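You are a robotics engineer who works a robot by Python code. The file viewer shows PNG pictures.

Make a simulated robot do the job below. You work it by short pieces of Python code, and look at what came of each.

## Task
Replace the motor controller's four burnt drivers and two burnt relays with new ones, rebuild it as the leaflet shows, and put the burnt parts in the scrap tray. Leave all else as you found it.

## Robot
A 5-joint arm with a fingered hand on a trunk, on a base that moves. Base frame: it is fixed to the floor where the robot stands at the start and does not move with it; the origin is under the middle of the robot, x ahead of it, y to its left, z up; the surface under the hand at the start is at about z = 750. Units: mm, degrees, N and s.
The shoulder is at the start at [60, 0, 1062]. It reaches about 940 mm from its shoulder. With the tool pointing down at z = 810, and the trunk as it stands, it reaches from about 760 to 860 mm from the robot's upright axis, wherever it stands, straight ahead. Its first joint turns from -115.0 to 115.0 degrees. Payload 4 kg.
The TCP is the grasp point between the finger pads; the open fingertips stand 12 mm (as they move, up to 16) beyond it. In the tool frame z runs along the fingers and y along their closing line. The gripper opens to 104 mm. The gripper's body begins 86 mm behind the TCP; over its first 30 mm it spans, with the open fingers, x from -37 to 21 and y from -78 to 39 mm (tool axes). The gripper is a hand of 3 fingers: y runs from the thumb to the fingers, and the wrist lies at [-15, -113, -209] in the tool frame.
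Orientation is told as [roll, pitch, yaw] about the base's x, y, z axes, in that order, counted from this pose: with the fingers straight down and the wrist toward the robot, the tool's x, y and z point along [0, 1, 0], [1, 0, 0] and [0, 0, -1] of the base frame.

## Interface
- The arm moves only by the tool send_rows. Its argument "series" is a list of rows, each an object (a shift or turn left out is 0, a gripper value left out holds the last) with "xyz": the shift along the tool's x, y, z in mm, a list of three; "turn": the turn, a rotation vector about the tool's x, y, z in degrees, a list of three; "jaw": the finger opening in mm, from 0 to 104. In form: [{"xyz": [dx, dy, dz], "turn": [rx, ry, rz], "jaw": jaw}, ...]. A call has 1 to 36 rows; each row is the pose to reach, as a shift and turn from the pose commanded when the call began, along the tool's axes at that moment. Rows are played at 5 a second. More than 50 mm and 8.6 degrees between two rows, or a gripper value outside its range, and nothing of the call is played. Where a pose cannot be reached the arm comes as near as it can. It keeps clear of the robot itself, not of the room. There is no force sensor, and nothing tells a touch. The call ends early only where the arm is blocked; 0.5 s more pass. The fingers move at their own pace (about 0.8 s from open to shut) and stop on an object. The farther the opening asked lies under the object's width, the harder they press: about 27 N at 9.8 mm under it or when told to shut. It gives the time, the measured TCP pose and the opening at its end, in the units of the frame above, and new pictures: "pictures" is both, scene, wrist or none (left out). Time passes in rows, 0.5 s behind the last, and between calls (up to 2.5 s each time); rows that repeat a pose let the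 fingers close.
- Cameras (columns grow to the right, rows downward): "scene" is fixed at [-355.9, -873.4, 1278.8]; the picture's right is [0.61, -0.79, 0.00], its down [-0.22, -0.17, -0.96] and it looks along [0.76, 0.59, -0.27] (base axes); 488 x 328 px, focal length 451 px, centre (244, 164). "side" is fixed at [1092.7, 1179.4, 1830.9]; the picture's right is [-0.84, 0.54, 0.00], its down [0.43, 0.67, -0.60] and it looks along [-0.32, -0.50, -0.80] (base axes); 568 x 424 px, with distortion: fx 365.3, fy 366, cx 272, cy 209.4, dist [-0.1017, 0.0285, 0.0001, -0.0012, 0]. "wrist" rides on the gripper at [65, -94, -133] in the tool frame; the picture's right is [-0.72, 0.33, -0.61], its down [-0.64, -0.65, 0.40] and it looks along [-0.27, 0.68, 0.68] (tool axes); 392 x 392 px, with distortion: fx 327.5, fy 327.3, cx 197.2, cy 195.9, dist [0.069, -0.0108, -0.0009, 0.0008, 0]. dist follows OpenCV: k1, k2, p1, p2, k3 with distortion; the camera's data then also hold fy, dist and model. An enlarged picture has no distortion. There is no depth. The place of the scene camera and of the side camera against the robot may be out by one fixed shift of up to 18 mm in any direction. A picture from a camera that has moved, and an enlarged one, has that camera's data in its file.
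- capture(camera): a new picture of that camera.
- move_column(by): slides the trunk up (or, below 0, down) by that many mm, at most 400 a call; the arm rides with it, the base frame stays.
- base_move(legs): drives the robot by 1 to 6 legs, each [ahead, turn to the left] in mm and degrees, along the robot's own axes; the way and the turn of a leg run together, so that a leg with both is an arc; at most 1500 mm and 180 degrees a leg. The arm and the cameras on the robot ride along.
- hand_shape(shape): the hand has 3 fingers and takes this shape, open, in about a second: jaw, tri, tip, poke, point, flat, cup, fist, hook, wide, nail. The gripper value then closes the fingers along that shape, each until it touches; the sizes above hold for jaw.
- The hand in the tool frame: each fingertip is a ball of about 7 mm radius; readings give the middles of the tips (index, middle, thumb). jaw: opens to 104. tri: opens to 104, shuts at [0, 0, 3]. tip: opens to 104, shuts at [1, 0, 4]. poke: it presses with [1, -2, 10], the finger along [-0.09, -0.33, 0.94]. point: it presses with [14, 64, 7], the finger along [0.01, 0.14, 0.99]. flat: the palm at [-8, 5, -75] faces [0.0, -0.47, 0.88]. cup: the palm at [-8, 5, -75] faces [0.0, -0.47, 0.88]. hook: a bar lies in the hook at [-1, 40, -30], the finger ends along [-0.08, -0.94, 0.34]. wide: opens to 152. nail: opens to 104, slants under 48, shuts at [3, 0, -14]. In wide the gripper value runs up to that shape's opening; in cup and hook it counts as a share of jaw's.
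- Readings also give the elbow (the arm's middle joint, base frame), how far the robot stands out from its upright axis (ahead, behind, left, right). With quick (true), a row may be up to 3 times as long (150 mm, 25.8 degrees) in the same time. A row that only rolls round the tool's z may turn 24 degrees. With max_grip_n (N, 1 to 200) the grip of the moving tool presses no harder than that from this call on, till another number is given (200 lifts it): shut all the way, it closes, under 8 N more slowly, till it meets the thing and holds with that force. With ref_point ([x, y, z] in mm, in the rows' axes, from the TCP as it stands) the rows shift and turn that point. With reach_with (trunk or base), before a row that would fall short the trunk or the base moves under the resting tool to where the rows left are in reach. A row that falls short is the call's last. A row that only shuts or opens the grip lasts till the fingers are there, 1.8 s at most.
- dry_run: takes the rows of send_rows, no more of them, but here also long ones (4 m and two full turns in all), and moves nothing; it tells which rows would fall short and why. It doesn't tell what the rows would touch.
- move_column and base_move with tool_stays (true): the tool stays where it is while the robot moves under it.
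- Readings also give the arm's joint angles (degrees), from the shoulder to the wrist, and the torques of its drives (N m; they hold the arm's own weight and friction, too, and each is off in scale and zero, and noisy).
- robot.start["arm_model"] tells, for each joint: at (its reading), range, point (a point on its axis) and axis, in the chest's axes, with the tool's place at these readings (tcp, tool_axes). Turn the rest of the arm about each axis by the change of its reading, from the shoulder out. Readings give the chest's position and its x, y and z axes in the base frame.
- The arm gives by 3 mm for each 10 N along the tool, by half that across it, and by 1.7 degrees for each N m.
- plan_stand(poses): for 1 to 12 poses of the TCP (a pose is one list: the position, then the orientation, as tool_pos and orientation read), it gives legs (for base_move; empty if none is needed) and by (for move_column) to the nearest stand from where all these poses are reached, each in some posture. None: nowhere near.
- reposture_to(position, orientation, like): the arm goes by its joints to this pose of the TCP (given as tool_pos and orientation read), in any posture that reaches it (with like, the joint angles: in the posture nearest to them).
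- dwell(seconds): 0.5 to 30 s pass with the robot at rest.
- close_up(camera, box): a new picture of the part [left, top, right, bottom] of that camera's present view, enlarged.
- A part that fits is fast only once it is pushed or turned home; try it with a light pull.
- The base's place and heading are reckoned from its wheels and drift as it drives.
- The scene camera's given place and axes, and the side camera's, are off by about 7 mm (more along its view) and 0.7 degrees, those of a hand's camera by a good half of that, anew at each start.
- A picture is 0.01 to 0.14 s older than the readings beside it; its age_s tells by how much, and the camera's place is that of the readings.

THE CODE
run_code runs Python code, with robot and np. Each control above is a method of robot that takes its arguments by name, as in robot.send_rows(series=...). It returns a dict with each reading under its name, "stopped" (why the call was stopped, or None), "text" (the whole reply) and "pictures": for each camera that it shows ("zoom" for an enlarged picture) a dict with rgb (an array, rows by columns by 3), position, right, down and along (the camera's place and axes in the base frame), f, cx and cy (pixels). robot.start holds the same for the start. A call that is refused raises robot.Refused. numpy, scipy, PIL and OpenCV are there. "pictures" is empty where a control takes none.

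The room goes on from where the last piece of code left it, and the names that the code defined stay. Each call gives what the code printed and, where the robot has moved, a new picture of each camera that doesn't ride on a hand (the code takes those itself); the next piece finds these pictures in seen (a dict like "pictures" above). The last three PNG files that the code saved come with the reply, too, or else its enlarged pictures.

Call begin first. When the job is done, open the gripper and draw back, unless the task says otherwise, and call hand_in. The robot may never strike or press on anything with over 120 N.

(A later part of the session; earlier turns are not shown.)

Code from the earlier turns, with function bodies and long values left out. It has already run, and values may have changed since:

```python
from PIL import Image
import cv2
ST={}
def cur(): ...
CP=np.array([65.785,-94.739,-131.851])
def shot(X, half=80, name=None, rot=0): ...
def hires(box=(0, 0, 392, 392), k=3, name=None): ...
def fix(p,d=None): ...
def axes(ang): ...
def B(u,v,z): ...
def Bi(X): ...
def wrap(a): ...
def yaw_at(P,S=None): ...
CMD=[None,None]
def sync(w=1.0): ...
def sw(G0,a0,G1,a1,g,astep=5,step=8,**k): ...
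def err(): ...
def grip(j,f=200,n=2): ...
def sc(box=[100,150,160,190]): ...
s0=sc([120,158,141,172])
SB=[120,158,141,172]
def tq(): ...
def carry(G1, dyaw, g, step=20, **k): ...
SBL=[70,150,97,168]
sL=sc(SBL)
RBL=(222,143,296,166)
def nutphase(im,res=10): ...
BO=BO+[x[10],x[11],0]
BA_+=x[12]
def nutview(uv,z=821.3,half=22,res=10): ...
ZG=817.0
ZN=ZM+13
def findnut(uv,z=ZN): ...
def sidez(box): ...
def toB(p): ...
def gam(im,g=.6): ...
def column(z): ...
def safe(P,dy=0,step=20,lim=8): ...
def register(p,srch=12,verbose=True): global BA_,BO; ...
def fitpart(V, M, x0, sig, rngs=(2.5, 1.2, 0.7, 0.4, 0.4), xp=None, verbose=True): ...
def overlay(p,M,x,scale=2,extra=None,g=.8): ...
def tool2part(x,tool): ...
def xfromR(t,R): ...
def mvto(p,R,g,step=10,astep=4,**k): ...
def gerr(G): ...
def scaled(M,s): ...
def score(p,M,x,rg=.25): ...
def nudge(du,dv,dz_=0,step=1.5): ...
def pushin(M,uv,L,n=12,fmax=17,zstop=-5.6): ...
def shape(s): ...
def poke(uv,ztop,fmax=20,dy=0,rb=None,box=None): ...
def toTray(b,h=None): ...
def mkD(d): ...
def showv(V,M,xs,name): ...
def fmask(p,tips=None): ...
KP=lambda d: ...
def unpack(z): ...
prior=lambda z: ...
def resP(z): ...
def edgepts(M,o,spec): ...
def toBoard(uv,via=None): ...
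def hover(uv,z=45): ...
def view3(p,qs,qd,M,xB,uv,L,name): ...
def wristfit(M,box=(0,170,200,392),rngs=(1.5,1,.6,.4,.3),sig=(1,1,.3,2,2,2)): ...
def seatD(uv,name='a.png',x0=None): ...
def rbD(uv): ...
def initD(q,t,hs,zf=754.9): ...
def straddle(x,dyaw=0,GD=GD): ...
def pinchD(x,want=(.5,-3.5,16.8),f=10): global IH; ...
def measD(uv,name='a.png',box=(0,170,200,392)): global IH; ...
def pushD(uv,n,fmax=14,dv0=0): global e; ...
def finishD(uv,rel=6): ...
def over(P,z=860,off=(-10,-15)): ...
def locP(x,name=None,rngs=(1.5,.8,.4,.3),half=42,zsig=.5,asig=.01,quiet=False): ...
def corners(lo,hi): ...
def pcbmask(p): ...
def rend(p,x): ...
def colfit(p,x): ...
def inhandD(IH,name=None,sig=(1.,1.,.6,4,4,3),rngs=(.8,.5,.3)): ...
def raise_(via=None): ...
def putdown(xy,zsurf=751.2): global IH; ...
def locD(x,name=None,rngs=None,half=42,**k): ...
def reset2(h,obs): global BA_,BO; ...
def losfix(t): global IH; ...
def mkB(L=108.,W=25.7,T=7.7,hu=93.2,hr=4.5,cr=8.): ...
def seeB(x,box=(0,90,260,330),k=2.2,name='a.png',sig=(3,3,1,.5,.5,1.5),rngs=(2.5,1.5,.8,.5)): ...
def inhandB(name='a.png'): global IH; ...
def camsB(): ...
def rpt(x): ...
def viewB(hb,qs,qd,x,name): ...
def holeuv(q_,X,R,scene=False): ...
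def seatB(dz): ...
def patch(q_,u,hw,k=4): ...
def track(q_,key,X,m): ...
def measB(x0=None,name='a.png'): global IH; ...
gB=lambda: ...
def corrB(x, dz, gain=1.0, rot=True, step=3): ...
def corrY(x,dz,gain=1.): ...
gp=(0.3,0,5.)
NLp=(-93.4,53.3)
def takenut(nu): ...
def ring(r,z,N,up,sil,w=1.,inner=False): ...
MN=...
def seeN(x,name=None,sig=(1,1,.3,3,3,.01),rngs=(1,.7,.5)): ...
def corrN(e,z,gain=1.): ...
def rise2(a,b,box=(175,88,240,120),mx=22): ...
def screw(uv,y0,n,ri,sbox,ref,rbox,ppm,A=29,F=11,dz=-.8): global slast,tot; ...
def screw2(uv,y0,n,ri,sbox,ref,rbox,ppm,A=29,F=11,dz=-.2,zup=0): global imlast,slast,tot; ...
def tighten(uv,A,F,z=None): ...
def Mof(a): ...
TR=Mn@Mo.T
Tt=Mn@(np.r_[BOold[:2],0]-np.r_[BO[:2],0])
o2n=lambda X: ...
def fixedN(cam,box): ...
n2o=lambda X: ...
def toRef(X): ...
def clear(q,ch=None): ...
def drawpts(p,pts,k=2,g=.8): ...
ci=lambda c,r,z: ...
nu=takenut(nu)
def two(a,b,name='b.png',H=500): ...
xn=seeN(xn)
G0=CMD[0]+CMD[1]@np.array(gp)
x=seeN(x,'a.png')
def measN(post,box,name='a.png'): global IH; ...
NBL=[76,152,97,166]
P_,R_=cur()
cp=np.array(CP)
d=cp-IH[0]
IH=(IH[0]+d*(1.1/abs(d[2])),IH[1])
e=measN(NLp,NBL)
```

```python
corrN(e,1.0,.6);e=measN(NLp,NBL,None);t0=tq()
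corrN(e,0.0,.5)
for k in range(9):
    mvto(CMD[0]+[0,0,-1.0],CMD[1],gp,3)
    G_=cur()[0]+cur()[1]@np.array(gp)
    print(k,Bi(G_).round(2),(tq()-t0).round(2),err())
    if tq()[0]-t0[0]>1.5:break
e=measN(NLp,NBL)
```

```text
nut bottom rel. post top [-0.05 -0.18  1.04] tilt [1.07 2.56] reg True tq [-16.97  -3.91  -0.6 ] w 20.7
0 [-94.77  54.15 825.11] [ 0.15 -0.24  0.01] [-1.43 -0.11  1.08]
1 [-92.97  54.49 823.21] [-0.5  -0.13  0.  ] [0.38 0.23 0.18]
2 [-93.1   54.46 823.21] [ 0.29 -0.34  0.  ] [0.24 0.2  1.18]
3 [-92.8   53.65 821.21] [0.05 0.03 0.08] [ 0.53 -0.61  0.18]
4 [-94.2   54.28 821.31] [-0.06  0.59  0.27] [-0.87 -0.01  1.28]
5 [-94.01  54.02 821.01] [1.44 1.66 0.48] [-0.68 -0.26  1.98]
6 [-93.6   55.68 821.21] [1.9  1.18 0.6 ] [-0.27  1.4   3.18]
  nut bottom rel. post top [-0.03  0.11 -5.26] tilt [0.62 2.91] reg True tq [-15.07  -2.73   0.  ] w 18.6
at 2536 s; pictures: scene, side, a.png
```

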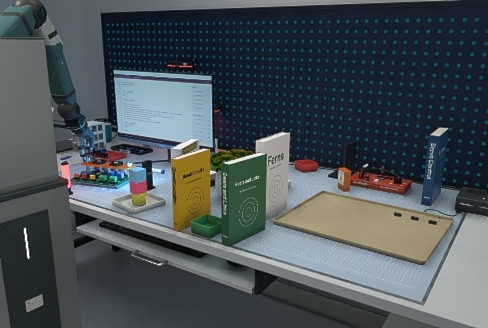

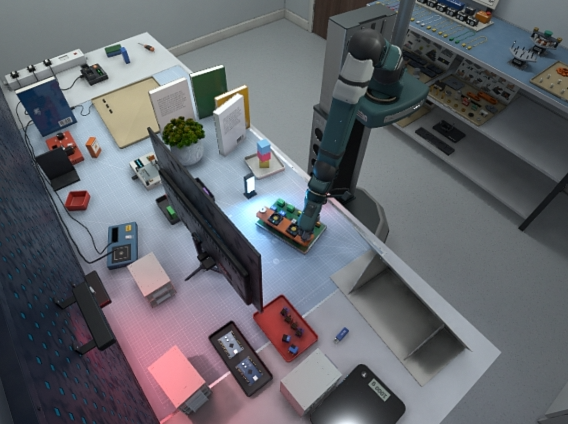

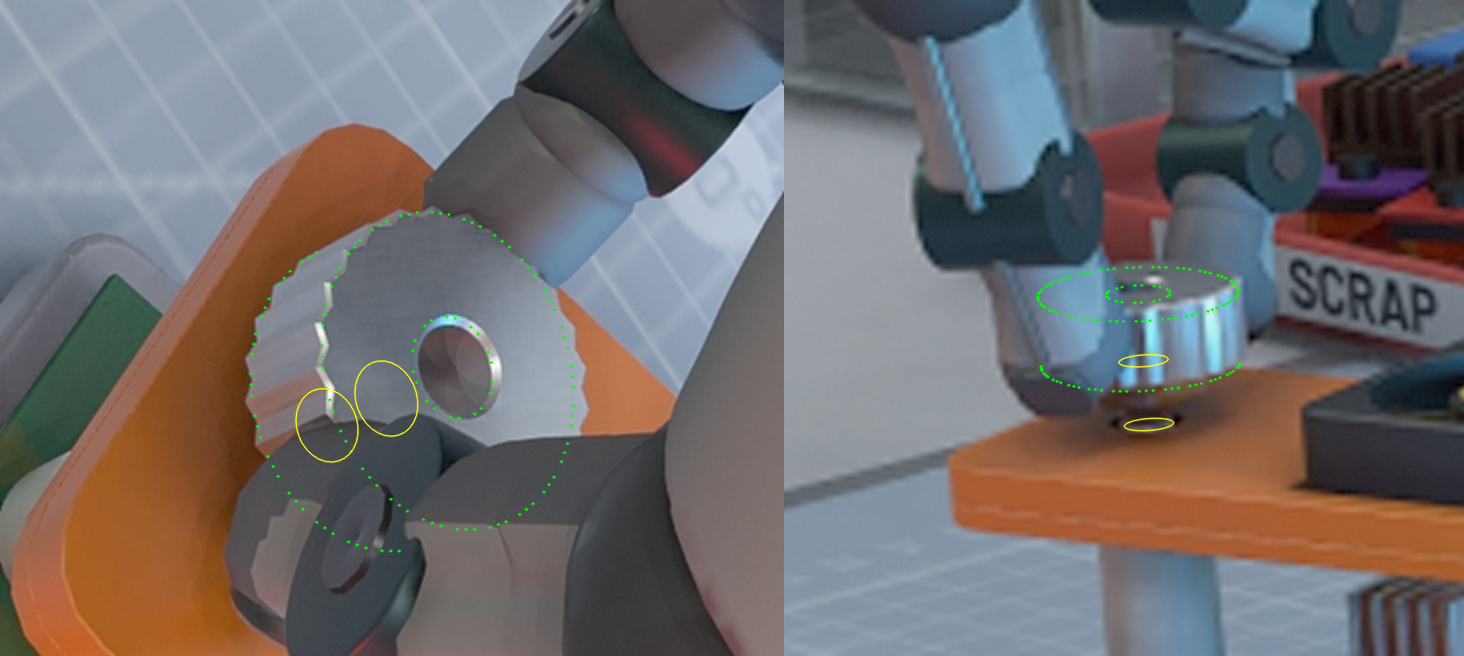

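```python
gN=np.array(IH[0]);print(gN)
Gc=CMD[0]+CMD[1]@gN;Gm=cur()[0]+cur()[1]@gN;print(Bi(Gc),Bi(Gm))
a0=np.degrees(np.arctan2(CMD[1][1,1],CMD[1][0,1]));y0=yaw_at(B(*NLp,817));print(a0,y0)
G1=B(*NLp,0);G1[2]=Gc[2]+2
sw(Gc,a0,G1,y0-29,gN,astep=4)
print(tq()-t0,err(),ST['gripper_width'],Bi(cur()[0]+cur()[1]@gN))
s1=sc(SBL)
grip(36,n=1);sync(.25)
s=sc(SBL);print(rise2(sL,s,RBL,60),RBL)
Image.fromarray(np.hstack([sL,s1,s])).save('a.png')
```

```text
[ 0.79 -0.97  0.47]
[-93.16  52.01 821.96] [-93.43  53.41 825.14]
38.571851592255705 38.66685590889501
[ 0.26  0.65 -0.11] [-0.73  0.53  1.92] 18.6 [-94.13  53.83 825.88]
(20, np.float32(-54.5), 0.42) (222, 143, 296, 166)
at 2539 s; pictures: scene, side, a.png
```

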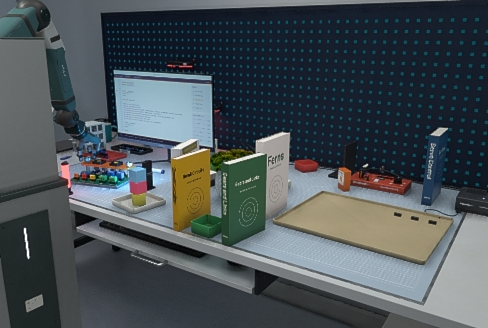

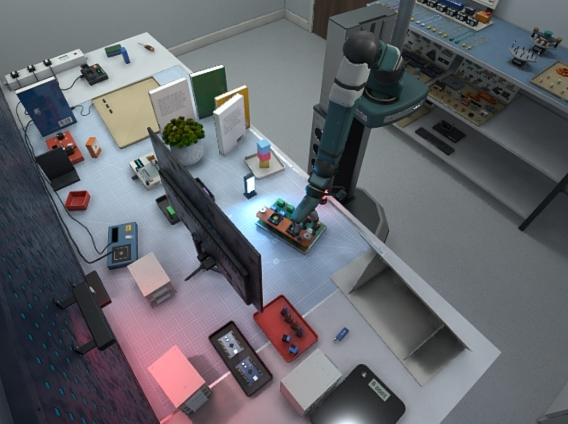

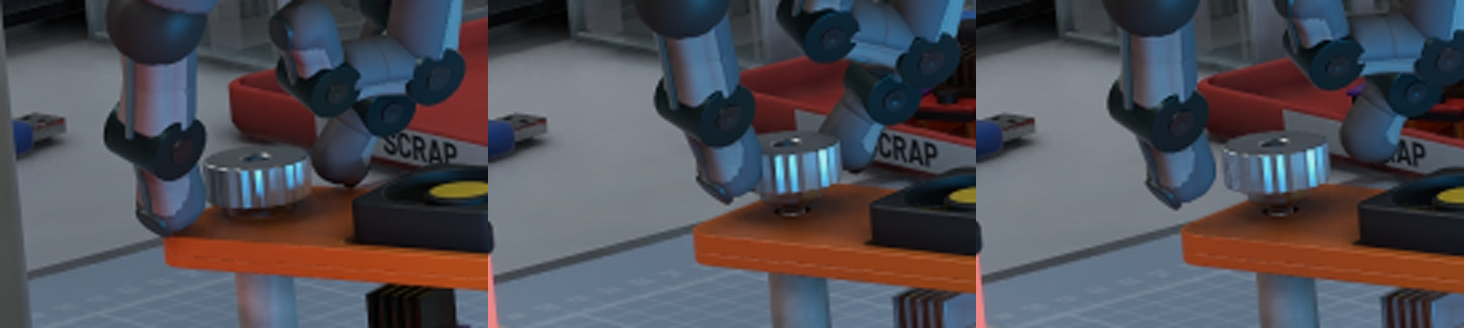

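```python
sL2=s.copy();RB2=(262,128,340,152);tot=29
def screw3(uv,n,ri,r0,A=29,F=11,dz=-.4,phase=False):
    global tot,slast,imlast
    y0=yaw_at(B(*uv,ZG))
    for k in range(n):
        G=B(*uv,ZG+max(ri,0)+.3);Gc=CMD[0]+CMD[1]@np.array(gp);a0=np.degrees(np.arctan2(CMD[1][1,1],CMD[1][0,1]));a0=y0+np.clip(wrap(a0-y0)*1.0,-A,A)
        sw(Gc,ycur[0],G,y0+A,gp,astep=5.6);sync(.35)
        grip(0,F,1);w=ST['gripper_width'];G2=G+[0,0,dz]
        sw(G,y0+A,G2,y0-A,gp,astep=5.6);tot+=2*A;ycur[0]=y0-A
        t_=tq();e=err();w2=ST['gripper_width']
        grip(36,n=1);sync(.25)
        s=sc(SBL);slast=s;c=cv2.matchTemplate(s[RB2[1]-12:RB2[3]+30,RB2[0]-14:RB2[2]+14],sL2[RB2[1]:RB2[3],RB2[0]:RB2[2]],cv2.TM_CCOEFF_NORMED);_,m,_,(x,y)=cv2.minMaxLoc(c)
        dy=.5*(c[y-1,x]-c[y+1,x])/(c[y-1,x]-2*m+c[y+1,x]) if 0<y<c.shape[0]-1 else 0
        if m>.7: ri=r0-(y+dy-12)/4.37
        ph=''
        if phase:
            sw(G2,y0-A,G,y0,gp,astep=5.6);ycur[0]=y0
            im,_=nutview(uv,821.3+max(ri,0));imlast=im;c_,p_,a_=nutphase(im);ph='c %s phase %.1f amp %.2f'%(np.array(c_),p_,a_)
        print(k,tot,'w',w,w2,'tq',t_,'rise %.2f'%ri,x-14,round(m,2),e,ph)
        if m<.7 or abs(x-14)>4 or w2<14: print('odd');break
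    return ri
ycur=[y0-29]
ri=screw3(NLp,3,3.5,3.5,dz=-.8,phase=True)
Image.fromarray(np.hstack([sL2,slast])).save('a.png');Image.fromarray(gam(imlast,.8)).save('b.png')
```

```text
0 87 w 21.0 20.3 tq [-15.81  -2.34  -0.3 ] rise 3.43 1 0.96 [-1.24  0.56  0.81] c [ 0.9 -0.6] phase 3.4 amp 0.33
1 145 w 20.1 20.1 tq [-16.74  -3.6   -0.83] rise 3.21 1 0.94 [-0.22  0.1   0.08] c [ 0.5 -0.9] phase 3.7 amp 0.33
2 203 w 16.8 16.4 tq [-17.21  -3.18  -0.78] rise 3.04 1 0.95 [-0.04  0.71  1.5 ] c [ 1.  -0.4] phase 4.6 amp 0.33
at 2566 s; pictures: scene, side, a.png, b.png
```

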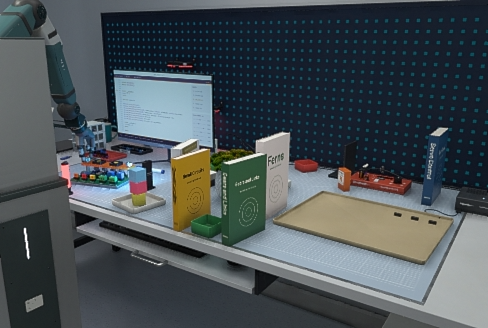

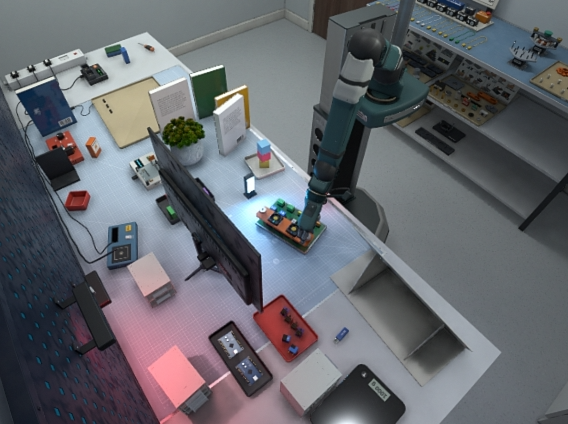

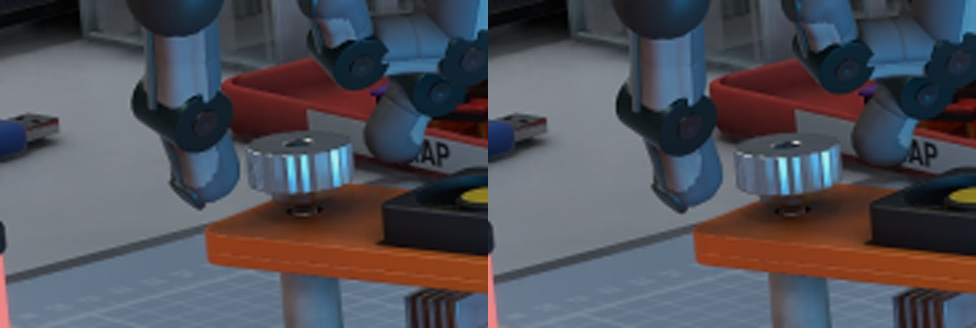

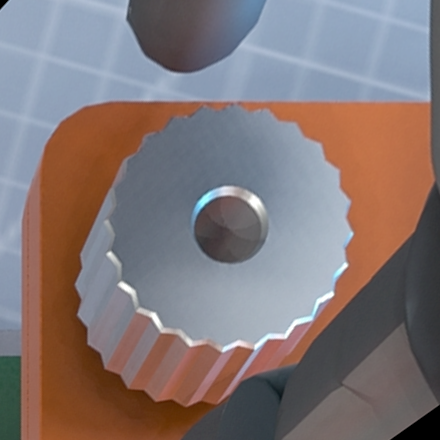

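```python
NL2=(-92.8,52.8)
ri=screw3(NL2,10,ri,3.5,dz=-.3,F=10)
Image.fromarray(np.hstack([sL2,slast])).save('a.png')
```

```text
0 261 w 20.0 18.5 tq [-16.78  -3.15  -0.45] rise 2.94 1 0.94 [-0.77  0.32  0.97] 
1 319 w 19.6 19.0 tq [-15.87  -2.3   -0.41] rise 2.83 1 0.94 [-0.46  0.23 -0.83] 
2 377 w 20.3 19.6 tq [-15.19  -2.32  -0.16] rise 2.61 0 0.9 [-0.96  0.21  0.68] 
3 435 w 21.6 21.0 tq [-17.04  -3.79  -0.81] rise 2.49 1 0.9 [ 0.17 -0.08 -1.21] 
4 493 w 20.5 19.9 tq [-16.23  -2.66  -0.49] rise 2.34 0 0.98 [-0.31 -0.96 -0.98] 
5 551 w 18.6 17.3 tq [-15.92  -2.87  -0.37] rise 2.28 1 0.97 [ 0.89 -0.45  0.97] 
6 609 w 17.4 16.8 tq [-15.35  -2.01  -0.2 ] rise 2.16 1 0.94 [ 0.25 -0.14 -1.08] 
7 667 w 17.7 17.1 tq [-16.46  -2.2   -0.4 ] rise 1.95 1 0.92 [-1.25  1.02 -0.56] 
8 725 w 22.8 21.0 tq [-16.1   -2.43  -0.46] rise 1.82 1 0.92 [-0.87  0.52  1.05] 
9 783 w 20.2 19.5 tq [-15.74  -2.07  -0.32] rise 1.70 1 0.94 [ 0.   -0.33  0.09]
at 2645 s; pictures: scene, side, a.png
```

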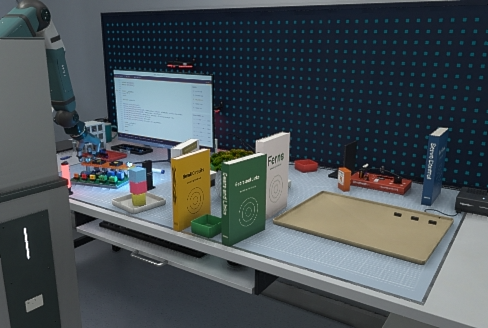

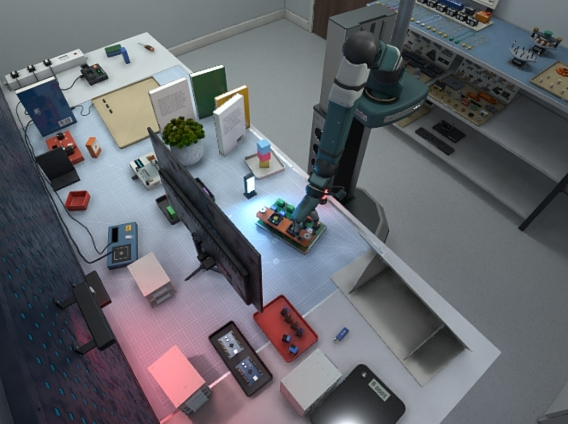

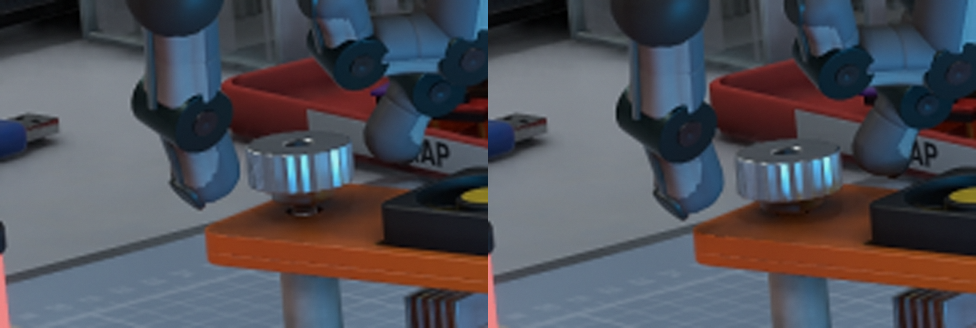

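```python
ri=screw3(NL2,10,ri,3.5,dz=-.3,F=10)
Image.fromarray(np.hstack([sL2,slast])).save('a.png')
```

```text
0 841 w 20.7 19.4 tq [-16.23  -1.51  -0.27] rise 1.54 0 0.92 [-0.59  0.57  2.01] 
1 899 w 18.1 17.3 tq [-15.81  -1.68  -0.12] rise 1.39 0 0.91 [-0.15  0.51  0.57] 
2 957 w 20.8 20.1 tq [-15.72  -2.52  -0.28] rise 1.21 1 0.96 [-0.3   1.7  -0.79] 
3 1015 w 20.9 20.9 tq [-16.6   -2.91  -0.56] rise 1.13 1 0.95 [0.9  0.27 0.8 ] 
4 1073 w 18.3 18.5 tq [-15.66  -2.38  -0.37] rise 1.04 2 0.94 [ 1.2   0.18 -0.02] 
5 1131 w 20.0 18.0 tq [-15.97  -2.3   -0.39] rise 0.87 2 0.91 [ 1.06 -0.21 -0.03] 
6 1189 w 20.4 21.5 tq [-16.31  -2.83  -0.43] rise 0.66 2 0.9 [ 0.02  0.75 -1.16] 
7 1247 w 20.0 20.6 tq [-15.23  -2.21  -0.27] rise 0.52 1 0.94 [-1.83 -0.16 -0.65] 
8 1305 w 22.7 20.9 tq [-16.52  -3.56  -0.7 ] rise 0.46 1 0.92 [-0.68  0.63  0.29] 
9 1363 w 21.2 18.8 tq [-15.68  -2.47  -0.28] rise 0.39 2 0.93 [-1.44 -0.31  0.65]
at 2726 s; pictures: scene, side, a.png
```

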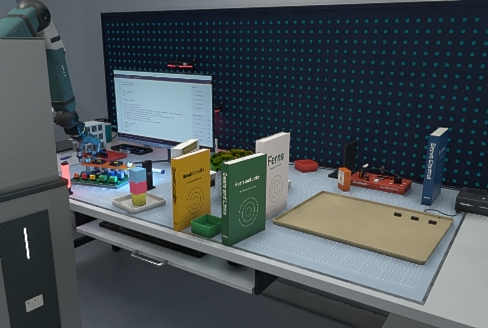

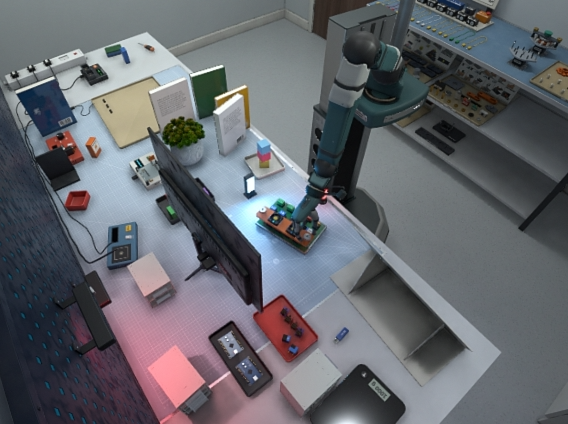

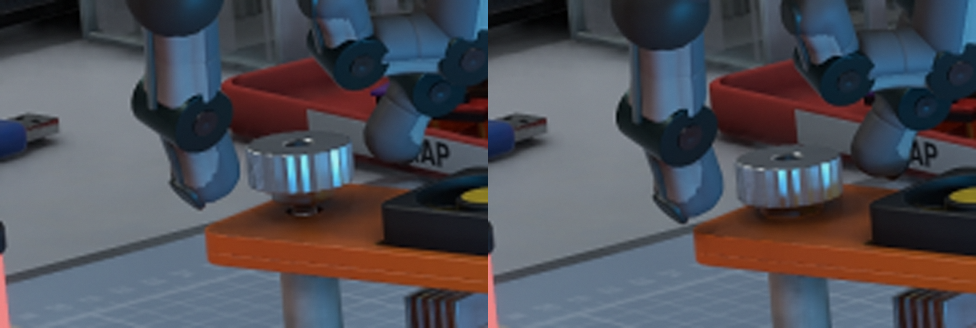

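```python
y0=yaw_at(B(*NL2,ZG));Gc=CMD[0]+CMD[1]@np.array(gp);sw(Gc,ycur[0],B(*NL2,ZG+.5),y0,gp,astep=5.6);ycur[0]=y0
print(nutphase(nutview(NL2,821.5)[0]))
ri=screw3(NL2,4,ri,3.5,A=25,dz=-.2,F=11,phase=True)
Image.fromarray(np.hstack([sL2,slast])).save('a.png');Image.fromarray(gam(imlast,.8)).save('b.png')
```

```text
((np.float64(-0.9), np.float64(1.4)), np.float64(2.8288667127099067), np.float64(0.3439619296051034))
0 1413 w 19.3 19.0 tq [-16.28  -3.01  -0.39] rise 0.27 2 0.92 [-0.08 -0.13  0.39] c [1.7 1.1] phase 1.0 amp 0.35
1 1463 w 20.8 20.8 tq [-15.37  -2.04  -0.14] rise 0.23 2 0.87 [-1.95  1.04  0.01] c [-0.2 -0.6] phase 5.8 amp 0.33
2 1513 w 21.1 19.4 tq [-15.11  -1.68  -0.13] rise 0.10 1 0.88 [-2.26  0.77 -1.06] c [0.7 0.1] phase 11.5 amp 0.33
3 1563 w 21.6 21.2 tq [-15.49  -1.27  -0.02] rise 0.07 2 0.9 [-4.2   2.35 -0.12] c [0.4 0.5] phase 0.8 amp 0.34
at 2760 s; pictures: scene, side, a.png, b.png
```

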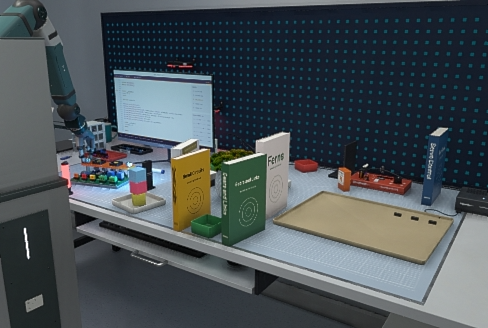

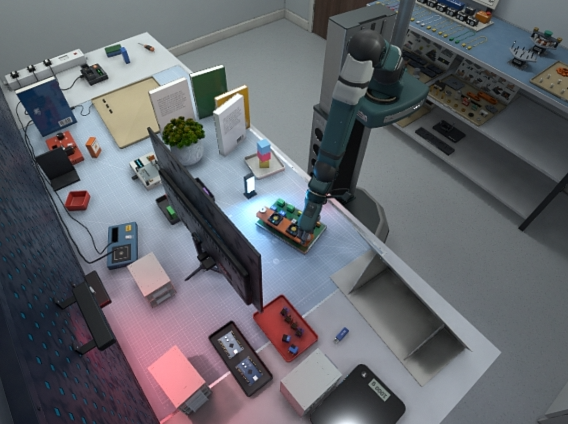

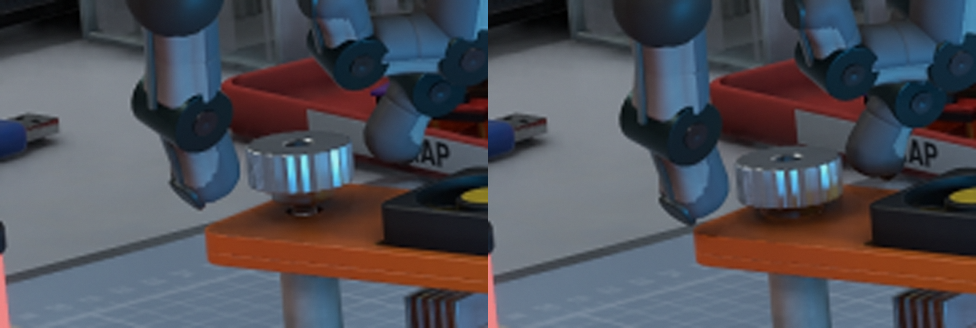

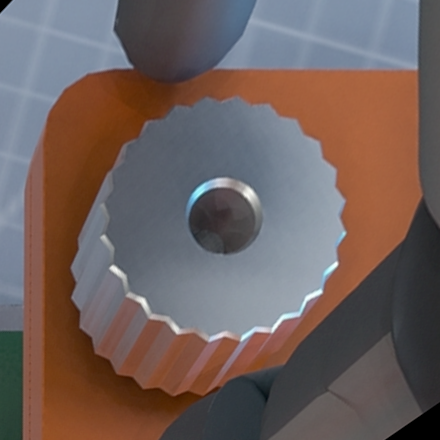

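```python
NL2=(-92.5,53.1)
ri=screw3(NL2,2,ri,3.5,A=25,dz=-.2,F=14,phase=True)
Image.fromarray(np.hstack([sL2,slast])).save('a.png');Image.fromarray(gam(imlast,.8)).save('b.png')
```

```text
0 1613 w 17.6 17.6 tq [-15.17  -1.66  -0.08] rise 0.06 2 0.9 [-2.53  0.69  0.21] c [0.6 0.1] phase 3.0 amp 0.33
1 1663 w 21.3 20.5 tq [-15.86  -1.95  -0.13] rise 0.04 1 0.88 [-4.18  1.1   0.42] c [-0.8 -0.9] phase 11.0 amp 0.34
at 2775 s; pictures: scene, side, a.png, b.png
```

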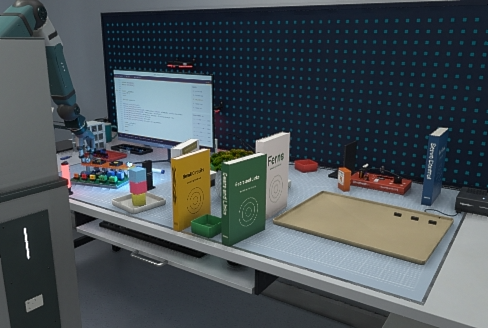

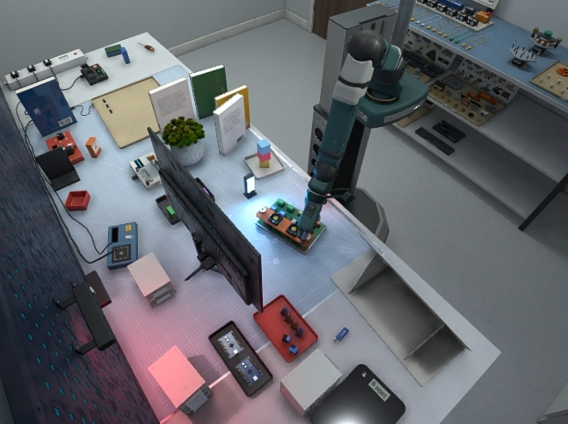

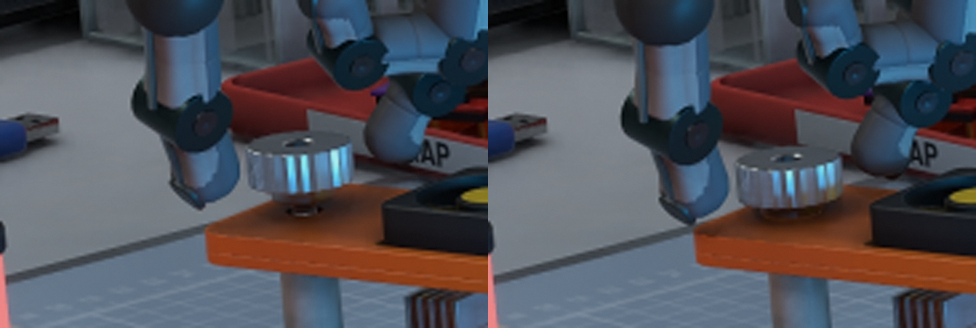

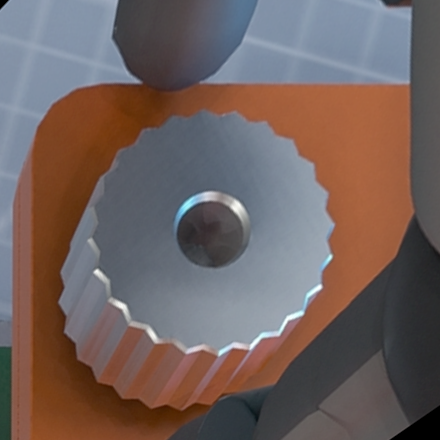

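```python
NL2=(-92.8,52.9)
ri=screw3(NL2,3,ri,3.5,A=25,dz=-.2,F=16,phase=True)
Image.fromarray(np.hstack([sL2,slast])).save('a.png');Image.fromarray(gam(imlast,.8)).save('b.png')
```

```text
0 1713 w 21.0 18.6 tq [-15.51  -2.13  -0.04] rise -0.00 1 0.9 [-0.92  1.2  -0.46] c [0.1 0. ] phase 15.0 amp 0.35
1 1763 w 19.5 19.0 tq [-15.4   -1.57   0.  ] rise 0.01 1 0.87 [-2.32  1.81  1.98] c [0.5 0.4] phase 9.0 amp 0.34
2 1813 w 18.3 17.1 tq [-15.19   0.69   0.57] rise 0.01 1 0.86 [-4.85  3.43 -0.54] c [-0.5  0.8] phase 8.7 amp 0.33
at 2800 s; pictures: scene, side, a.png, b.png
```

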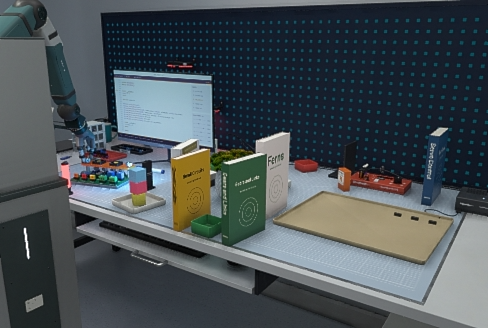

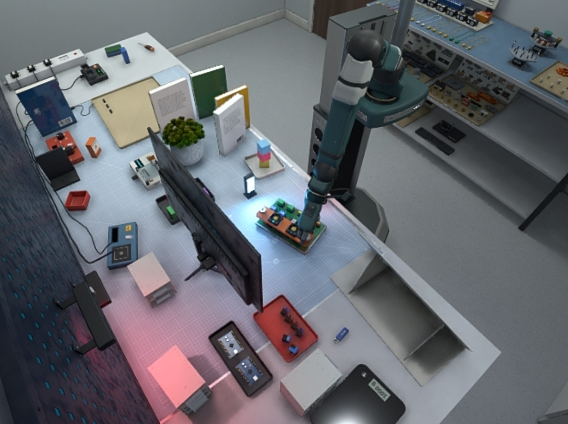

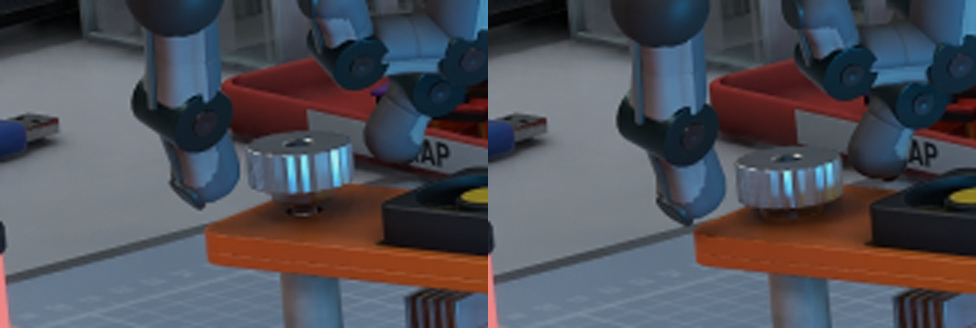

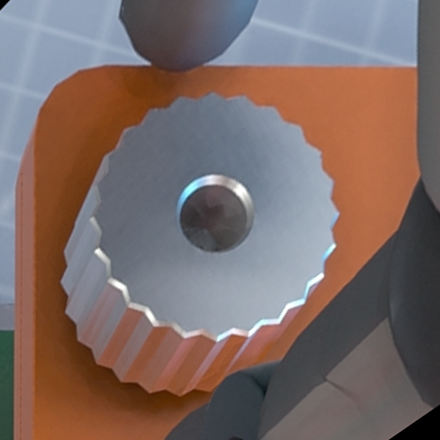

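```python
ri=screw3(NL2,1,ri,3.5,A=25,dz=-.2,F=21,phase=True)
Image.fromarray(np.hstack([sL2,slast])).save('a.png');Image.fromarray(gam(imlast,.8)).save('b.png')
```

```text
0 1863 w 18.1 10.0 tq [-9.74  1.19  1.12] rise 0.01 14 0.64 [0.13 2.91 5.96] c [-4.9 -3.6] phase 4.5 amp 0.08
odd
at 2808 s; pictures: scene, side, a.png, b.png
```

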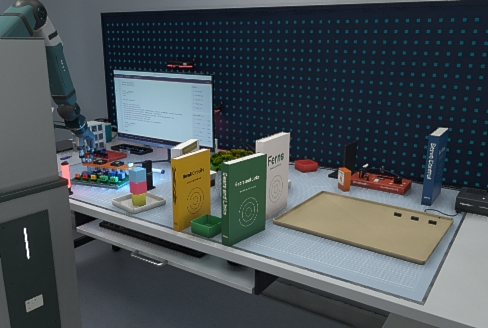

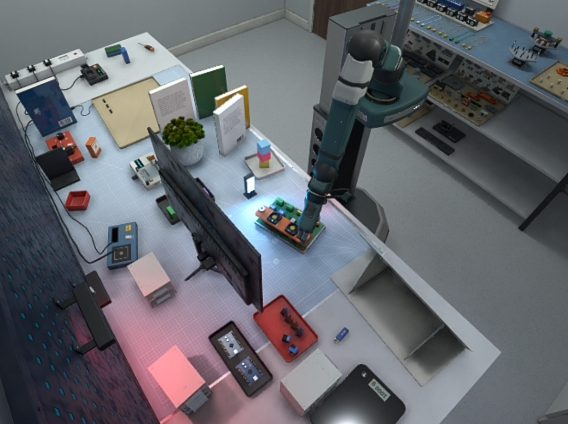

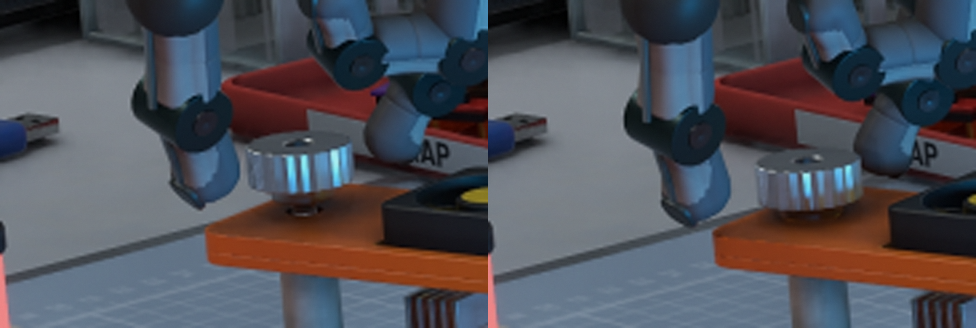

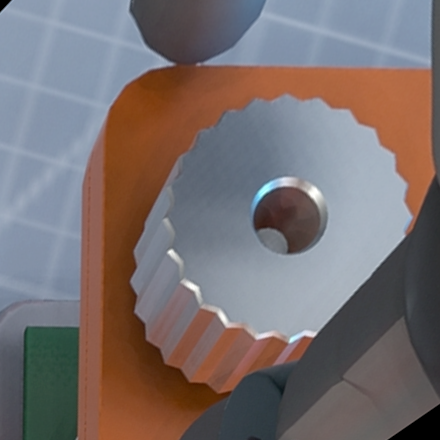

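```python
BO2,BA2=BO.copy(),BA_
sync();mvto(CMD[0]+[0,0,30],CMD[1],gp,8)
print(safe(B(-20,0,875)))
h=hires((0,130,200,392),2,'a.png');h=register(h,12);h=register(h,4)
e1,e2=axes(BA2);d=BO-BO2;print('shift',d@e1,d@e2,'turn',BA_-BA2)
Image.fromarray(sidez([235,165,345,275])).save('b.png')
```

```text
{}
reg n=9 err med 0.02 max 0.03 BO [497.75 674.36  -1.04] ang 33.95 tilt [-0.03 -0.03] TCP [-28.81   1.14 881.64] ori [ 0.06 -0.41 -3.15]
reg n=9 err med 0.02 max 0.03 BO [497.77 674.35  -1.03] ang 33.95 tilt [-0.   -0.01] TCP [-28.83   1.13 881.63] ori [ 0.05 -0.42 -3.15]
shift 6.2936017941382225 -2.190660545250074 turn -0.6252337371607908
at 2811 s; pictures: scene, side, a.png, b.png
```

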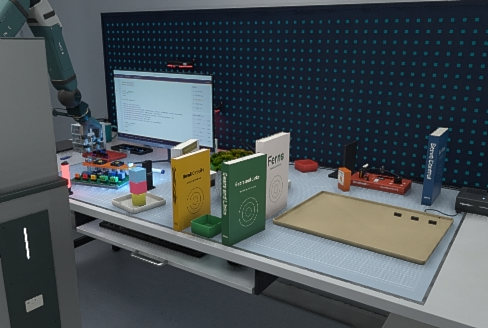

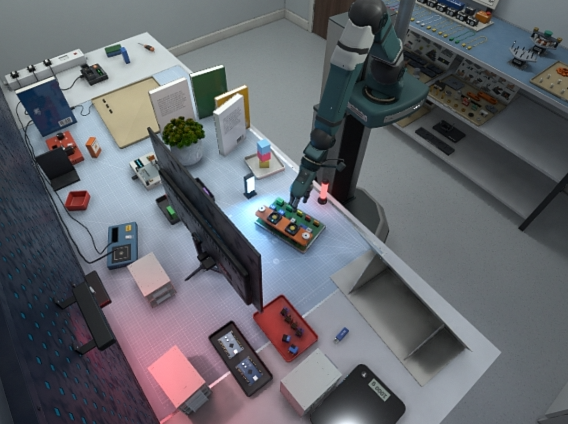

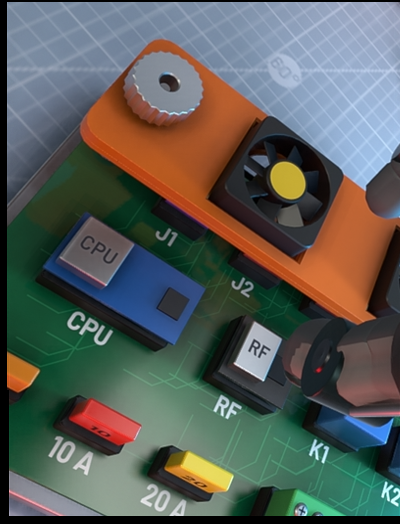

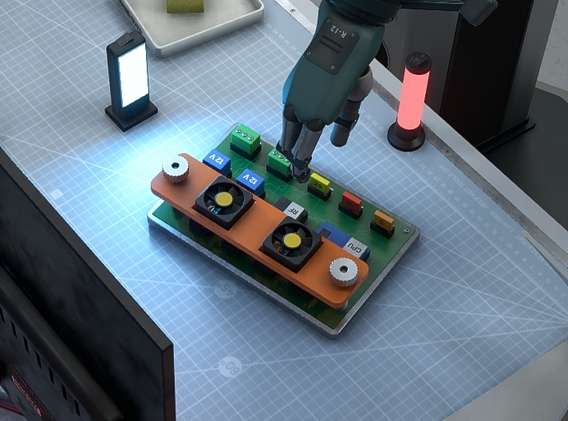

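```python
M2,M3=Mof(BA2),Mof(BA_);TR2=M3@M2.T;Tt2=M3@(np.r_[BO2[:2],0]-np.r_[BO[:2],0]);Tt=TR2@Tt+Tt2;TR=TR2@TR;print(Tt,np.degrees(np.arctan2(TR[1,0],TR[0,0])))
print(safe(B(*NLp,850)));carry(B(*NLp,833),0,gp,8)
h=register(hires((0,150,220,392),2.2),4,verbose=True,nmin=2)
nu,im=findnut(NLp,821.3);print(nu,nutphase(im))
p=shot(B(*NLp,815),48);p['tool']=h['tool'];p=toB(fmask(fix(p)))
qs=fixedN('scene',[78,155,99,169]);xB=np.r_[NLp[0],NLp[1],821.3,0,0,90.]
ex=[ci(NLp,7,808.4)]
a=overlay(p,MN,xB,extra=ex,g=.7);b=overlay(qs,MN,xB,2,extra=ex,g=.6)
Image.fromarray(np.hstack([a[:656],b[:,150:830]])).save('a.png')
```

```text
[-14.52   4.99   0.  ] 5.120087875038651
{}
reg n=3 err med 0.03 max 0.03 BO [497.76 675.1   -1.46] ang 33.94 tilt [-0.03 -0.06] TCP [-93.47  52.22 837.26] ori [-0.06 -0.23  4.16]
[-93.5  53. ] ((np.float64(-0.1), np.float64(-0.3)), np.float64(8.768145607849345), np.float64(0.3200872570864603))
at 2813 s; pictures: scene, side, a.png
```

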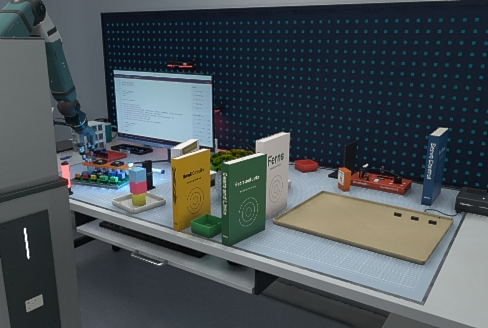

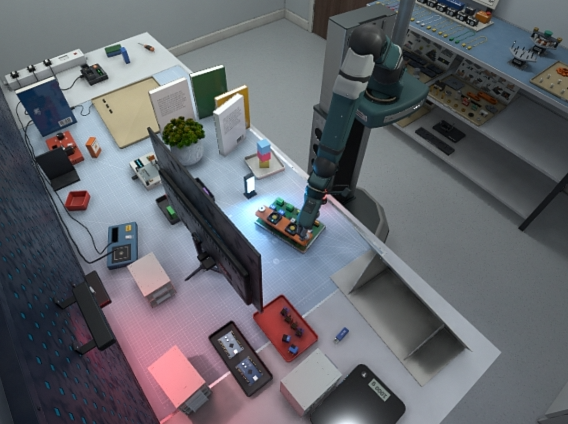

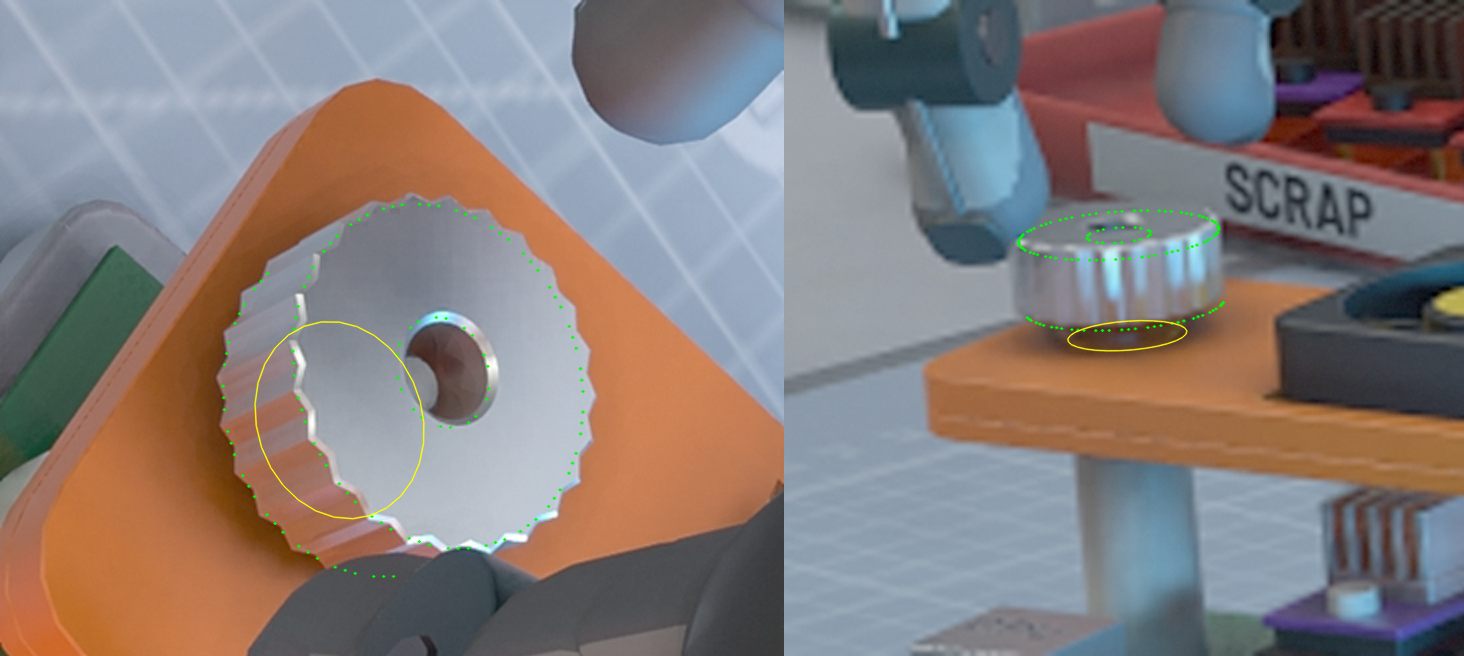

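```python
carry(B(*NLp,860),0,gp,8);print(safe(B(20,-40,900)))
s=sc(SBL)
def sh(a,b,box):
    x0,y0_,x1,y1=box;c=cv2.matchTemplate(b,a[y0_:y1,x0:x1],cv2.TM_CCOEFF_NORMED);_,m,_,(x,y)=cv2.minMaxLoc(c);dy=.5*(c[y-1,x]-c[y+1,x])/(c[y-1,x]-2*m+c[y+1,x]);return x-x0,round(float(y+dy-y0_),1),round(m,2)
print('L nut',sh(sL,s,(222,146,296,172)),'bridge',sh(sL,s,(200,238,300,290)))
s2=sc(SB);print('R nut',sh(s0,s2,(170,98,240,125)),'bridge',sh(s0,s2,(100,180,215,235)))
Image.fromarray(np.vstack([np.hstack([sL,s]),np.hstack([s0,s2])])).save('a.png')
h=hires((0,60,260,392),3,'b.png')
two(sc([72,150,142,197]),sidez([248,192,332,255]),'c.png',600)
```

```text
{}
L nut (61, 2.3, 0.69) bridge (66, 3.7, 0.86)
R nut (29, 21.1, 0.72) bridge (15, 19.3, 0.66)
at 2817 s; pictures: scene, side, a.png, b.png, c.png
```

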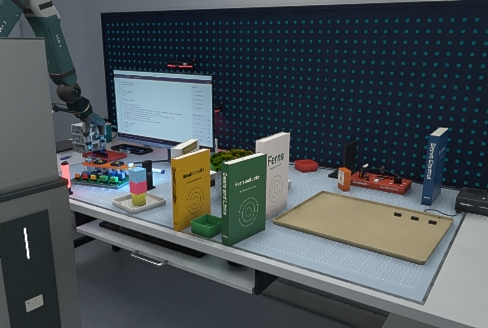

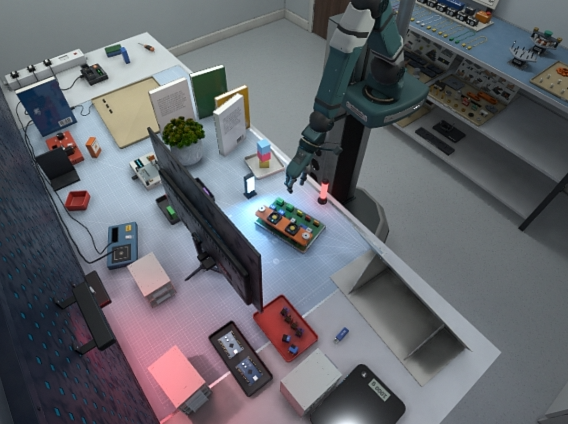

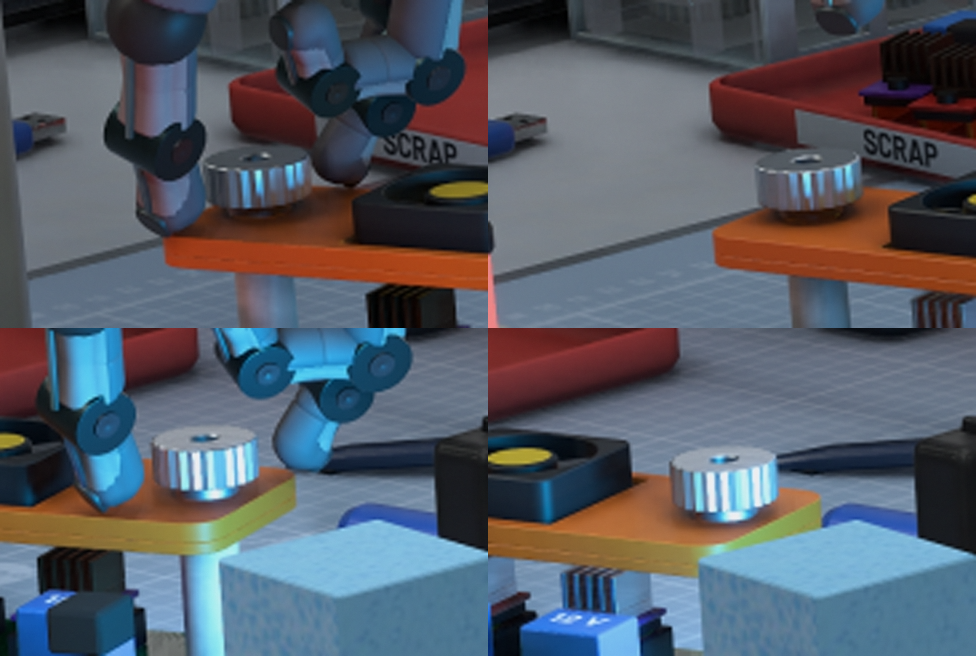

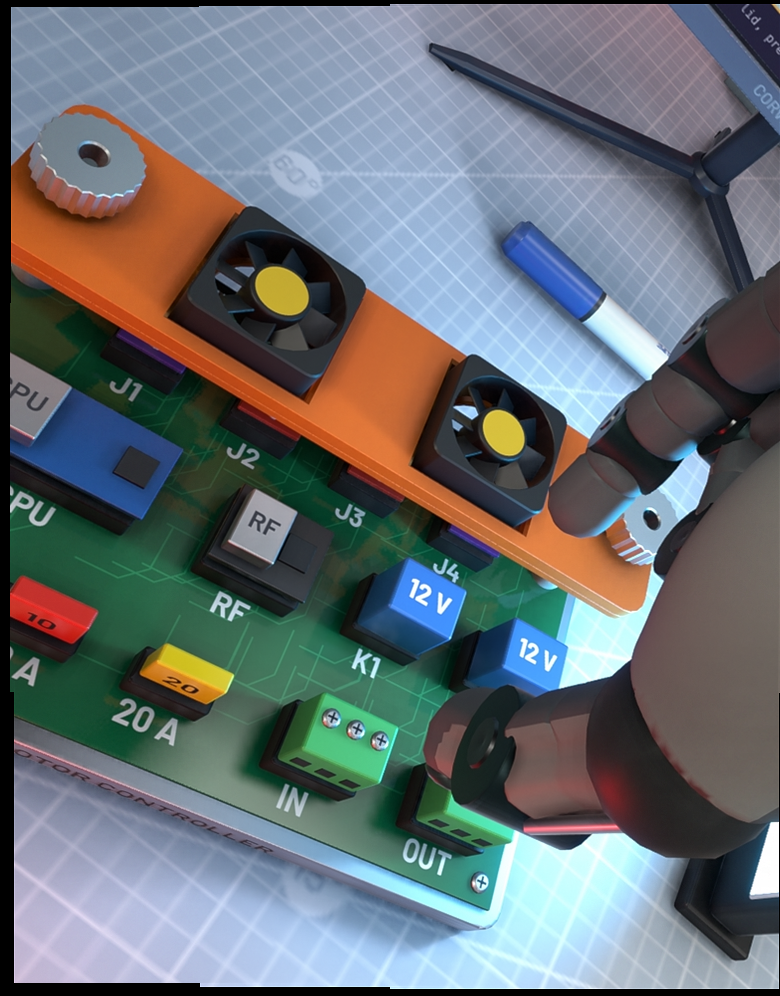

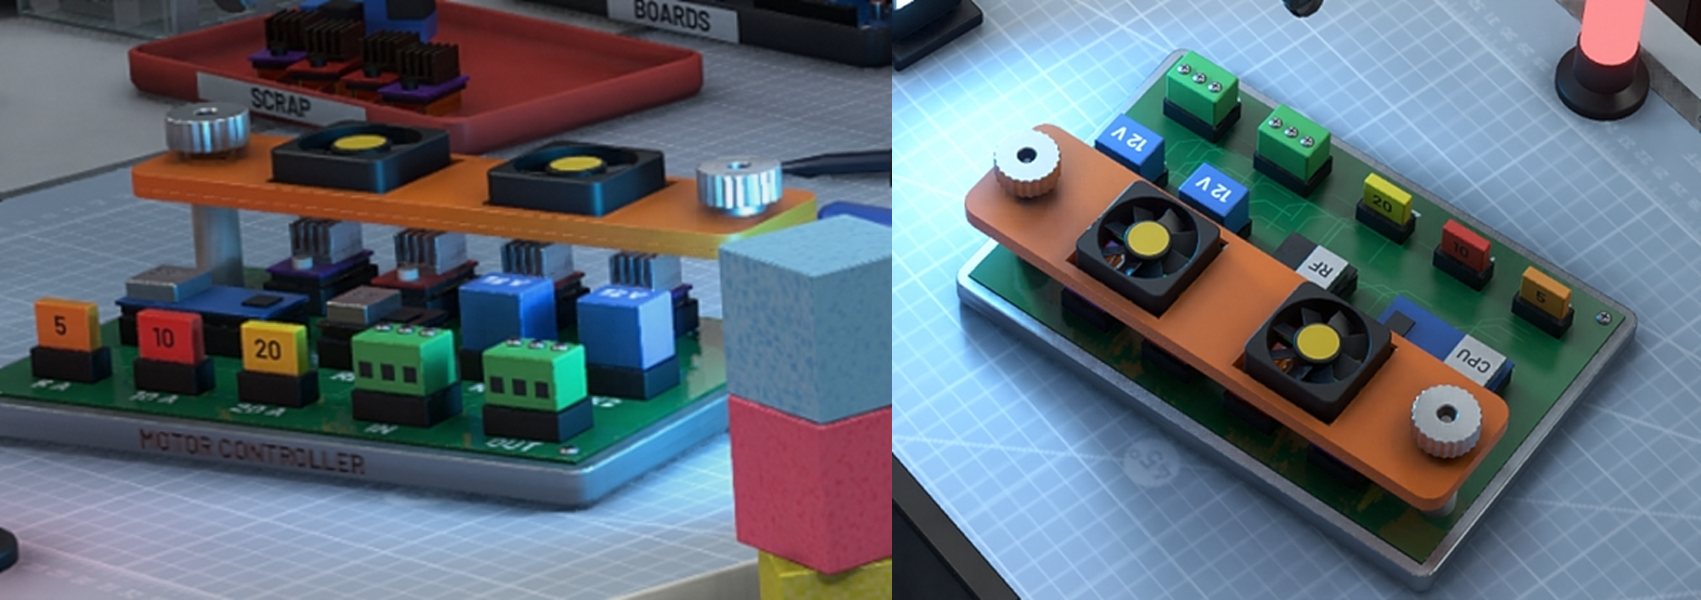

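```python
print(safe(B(20,-50,960)))
column(1260)
grip(104,200,4);print(ST['gripper_width'],cur()[0],clear(np.array(ST['joint angles'])))
st=robot.start['pictures'];print(st.keys())
now={c:robot.capture(camera=c)['pictures'][c]['rgb'] for c in ('scene','side')}
for c,n in (('scene','a.png'),('side','b.png')):
    if c in st:
        a=np.asarray(st[c]['rgb']);b=np.asarray(now[c]);d=np.abs(cv2.GaussianBlur(a,(0,0),.8).astype(int)-cv2.GaussianBlur(b,(0,0),.8)).max(2);d=np.repeat((d*3).clip(0,255).astype('uint8')[...,None],3,2)
        Image.fromarray(np.hstack([a,b,d])).save(n)
two(sidez([245,285,330,370]),sidez([150,175,205,235]),'c.png',550)
```

```text
{}
91.3 [ 464.1  631.1 1066.6] {}
dict_keys(['scene', 'wrist', 'side'])
at 2828 s; pictures: scene, side, a.png, b.png, c.png
```

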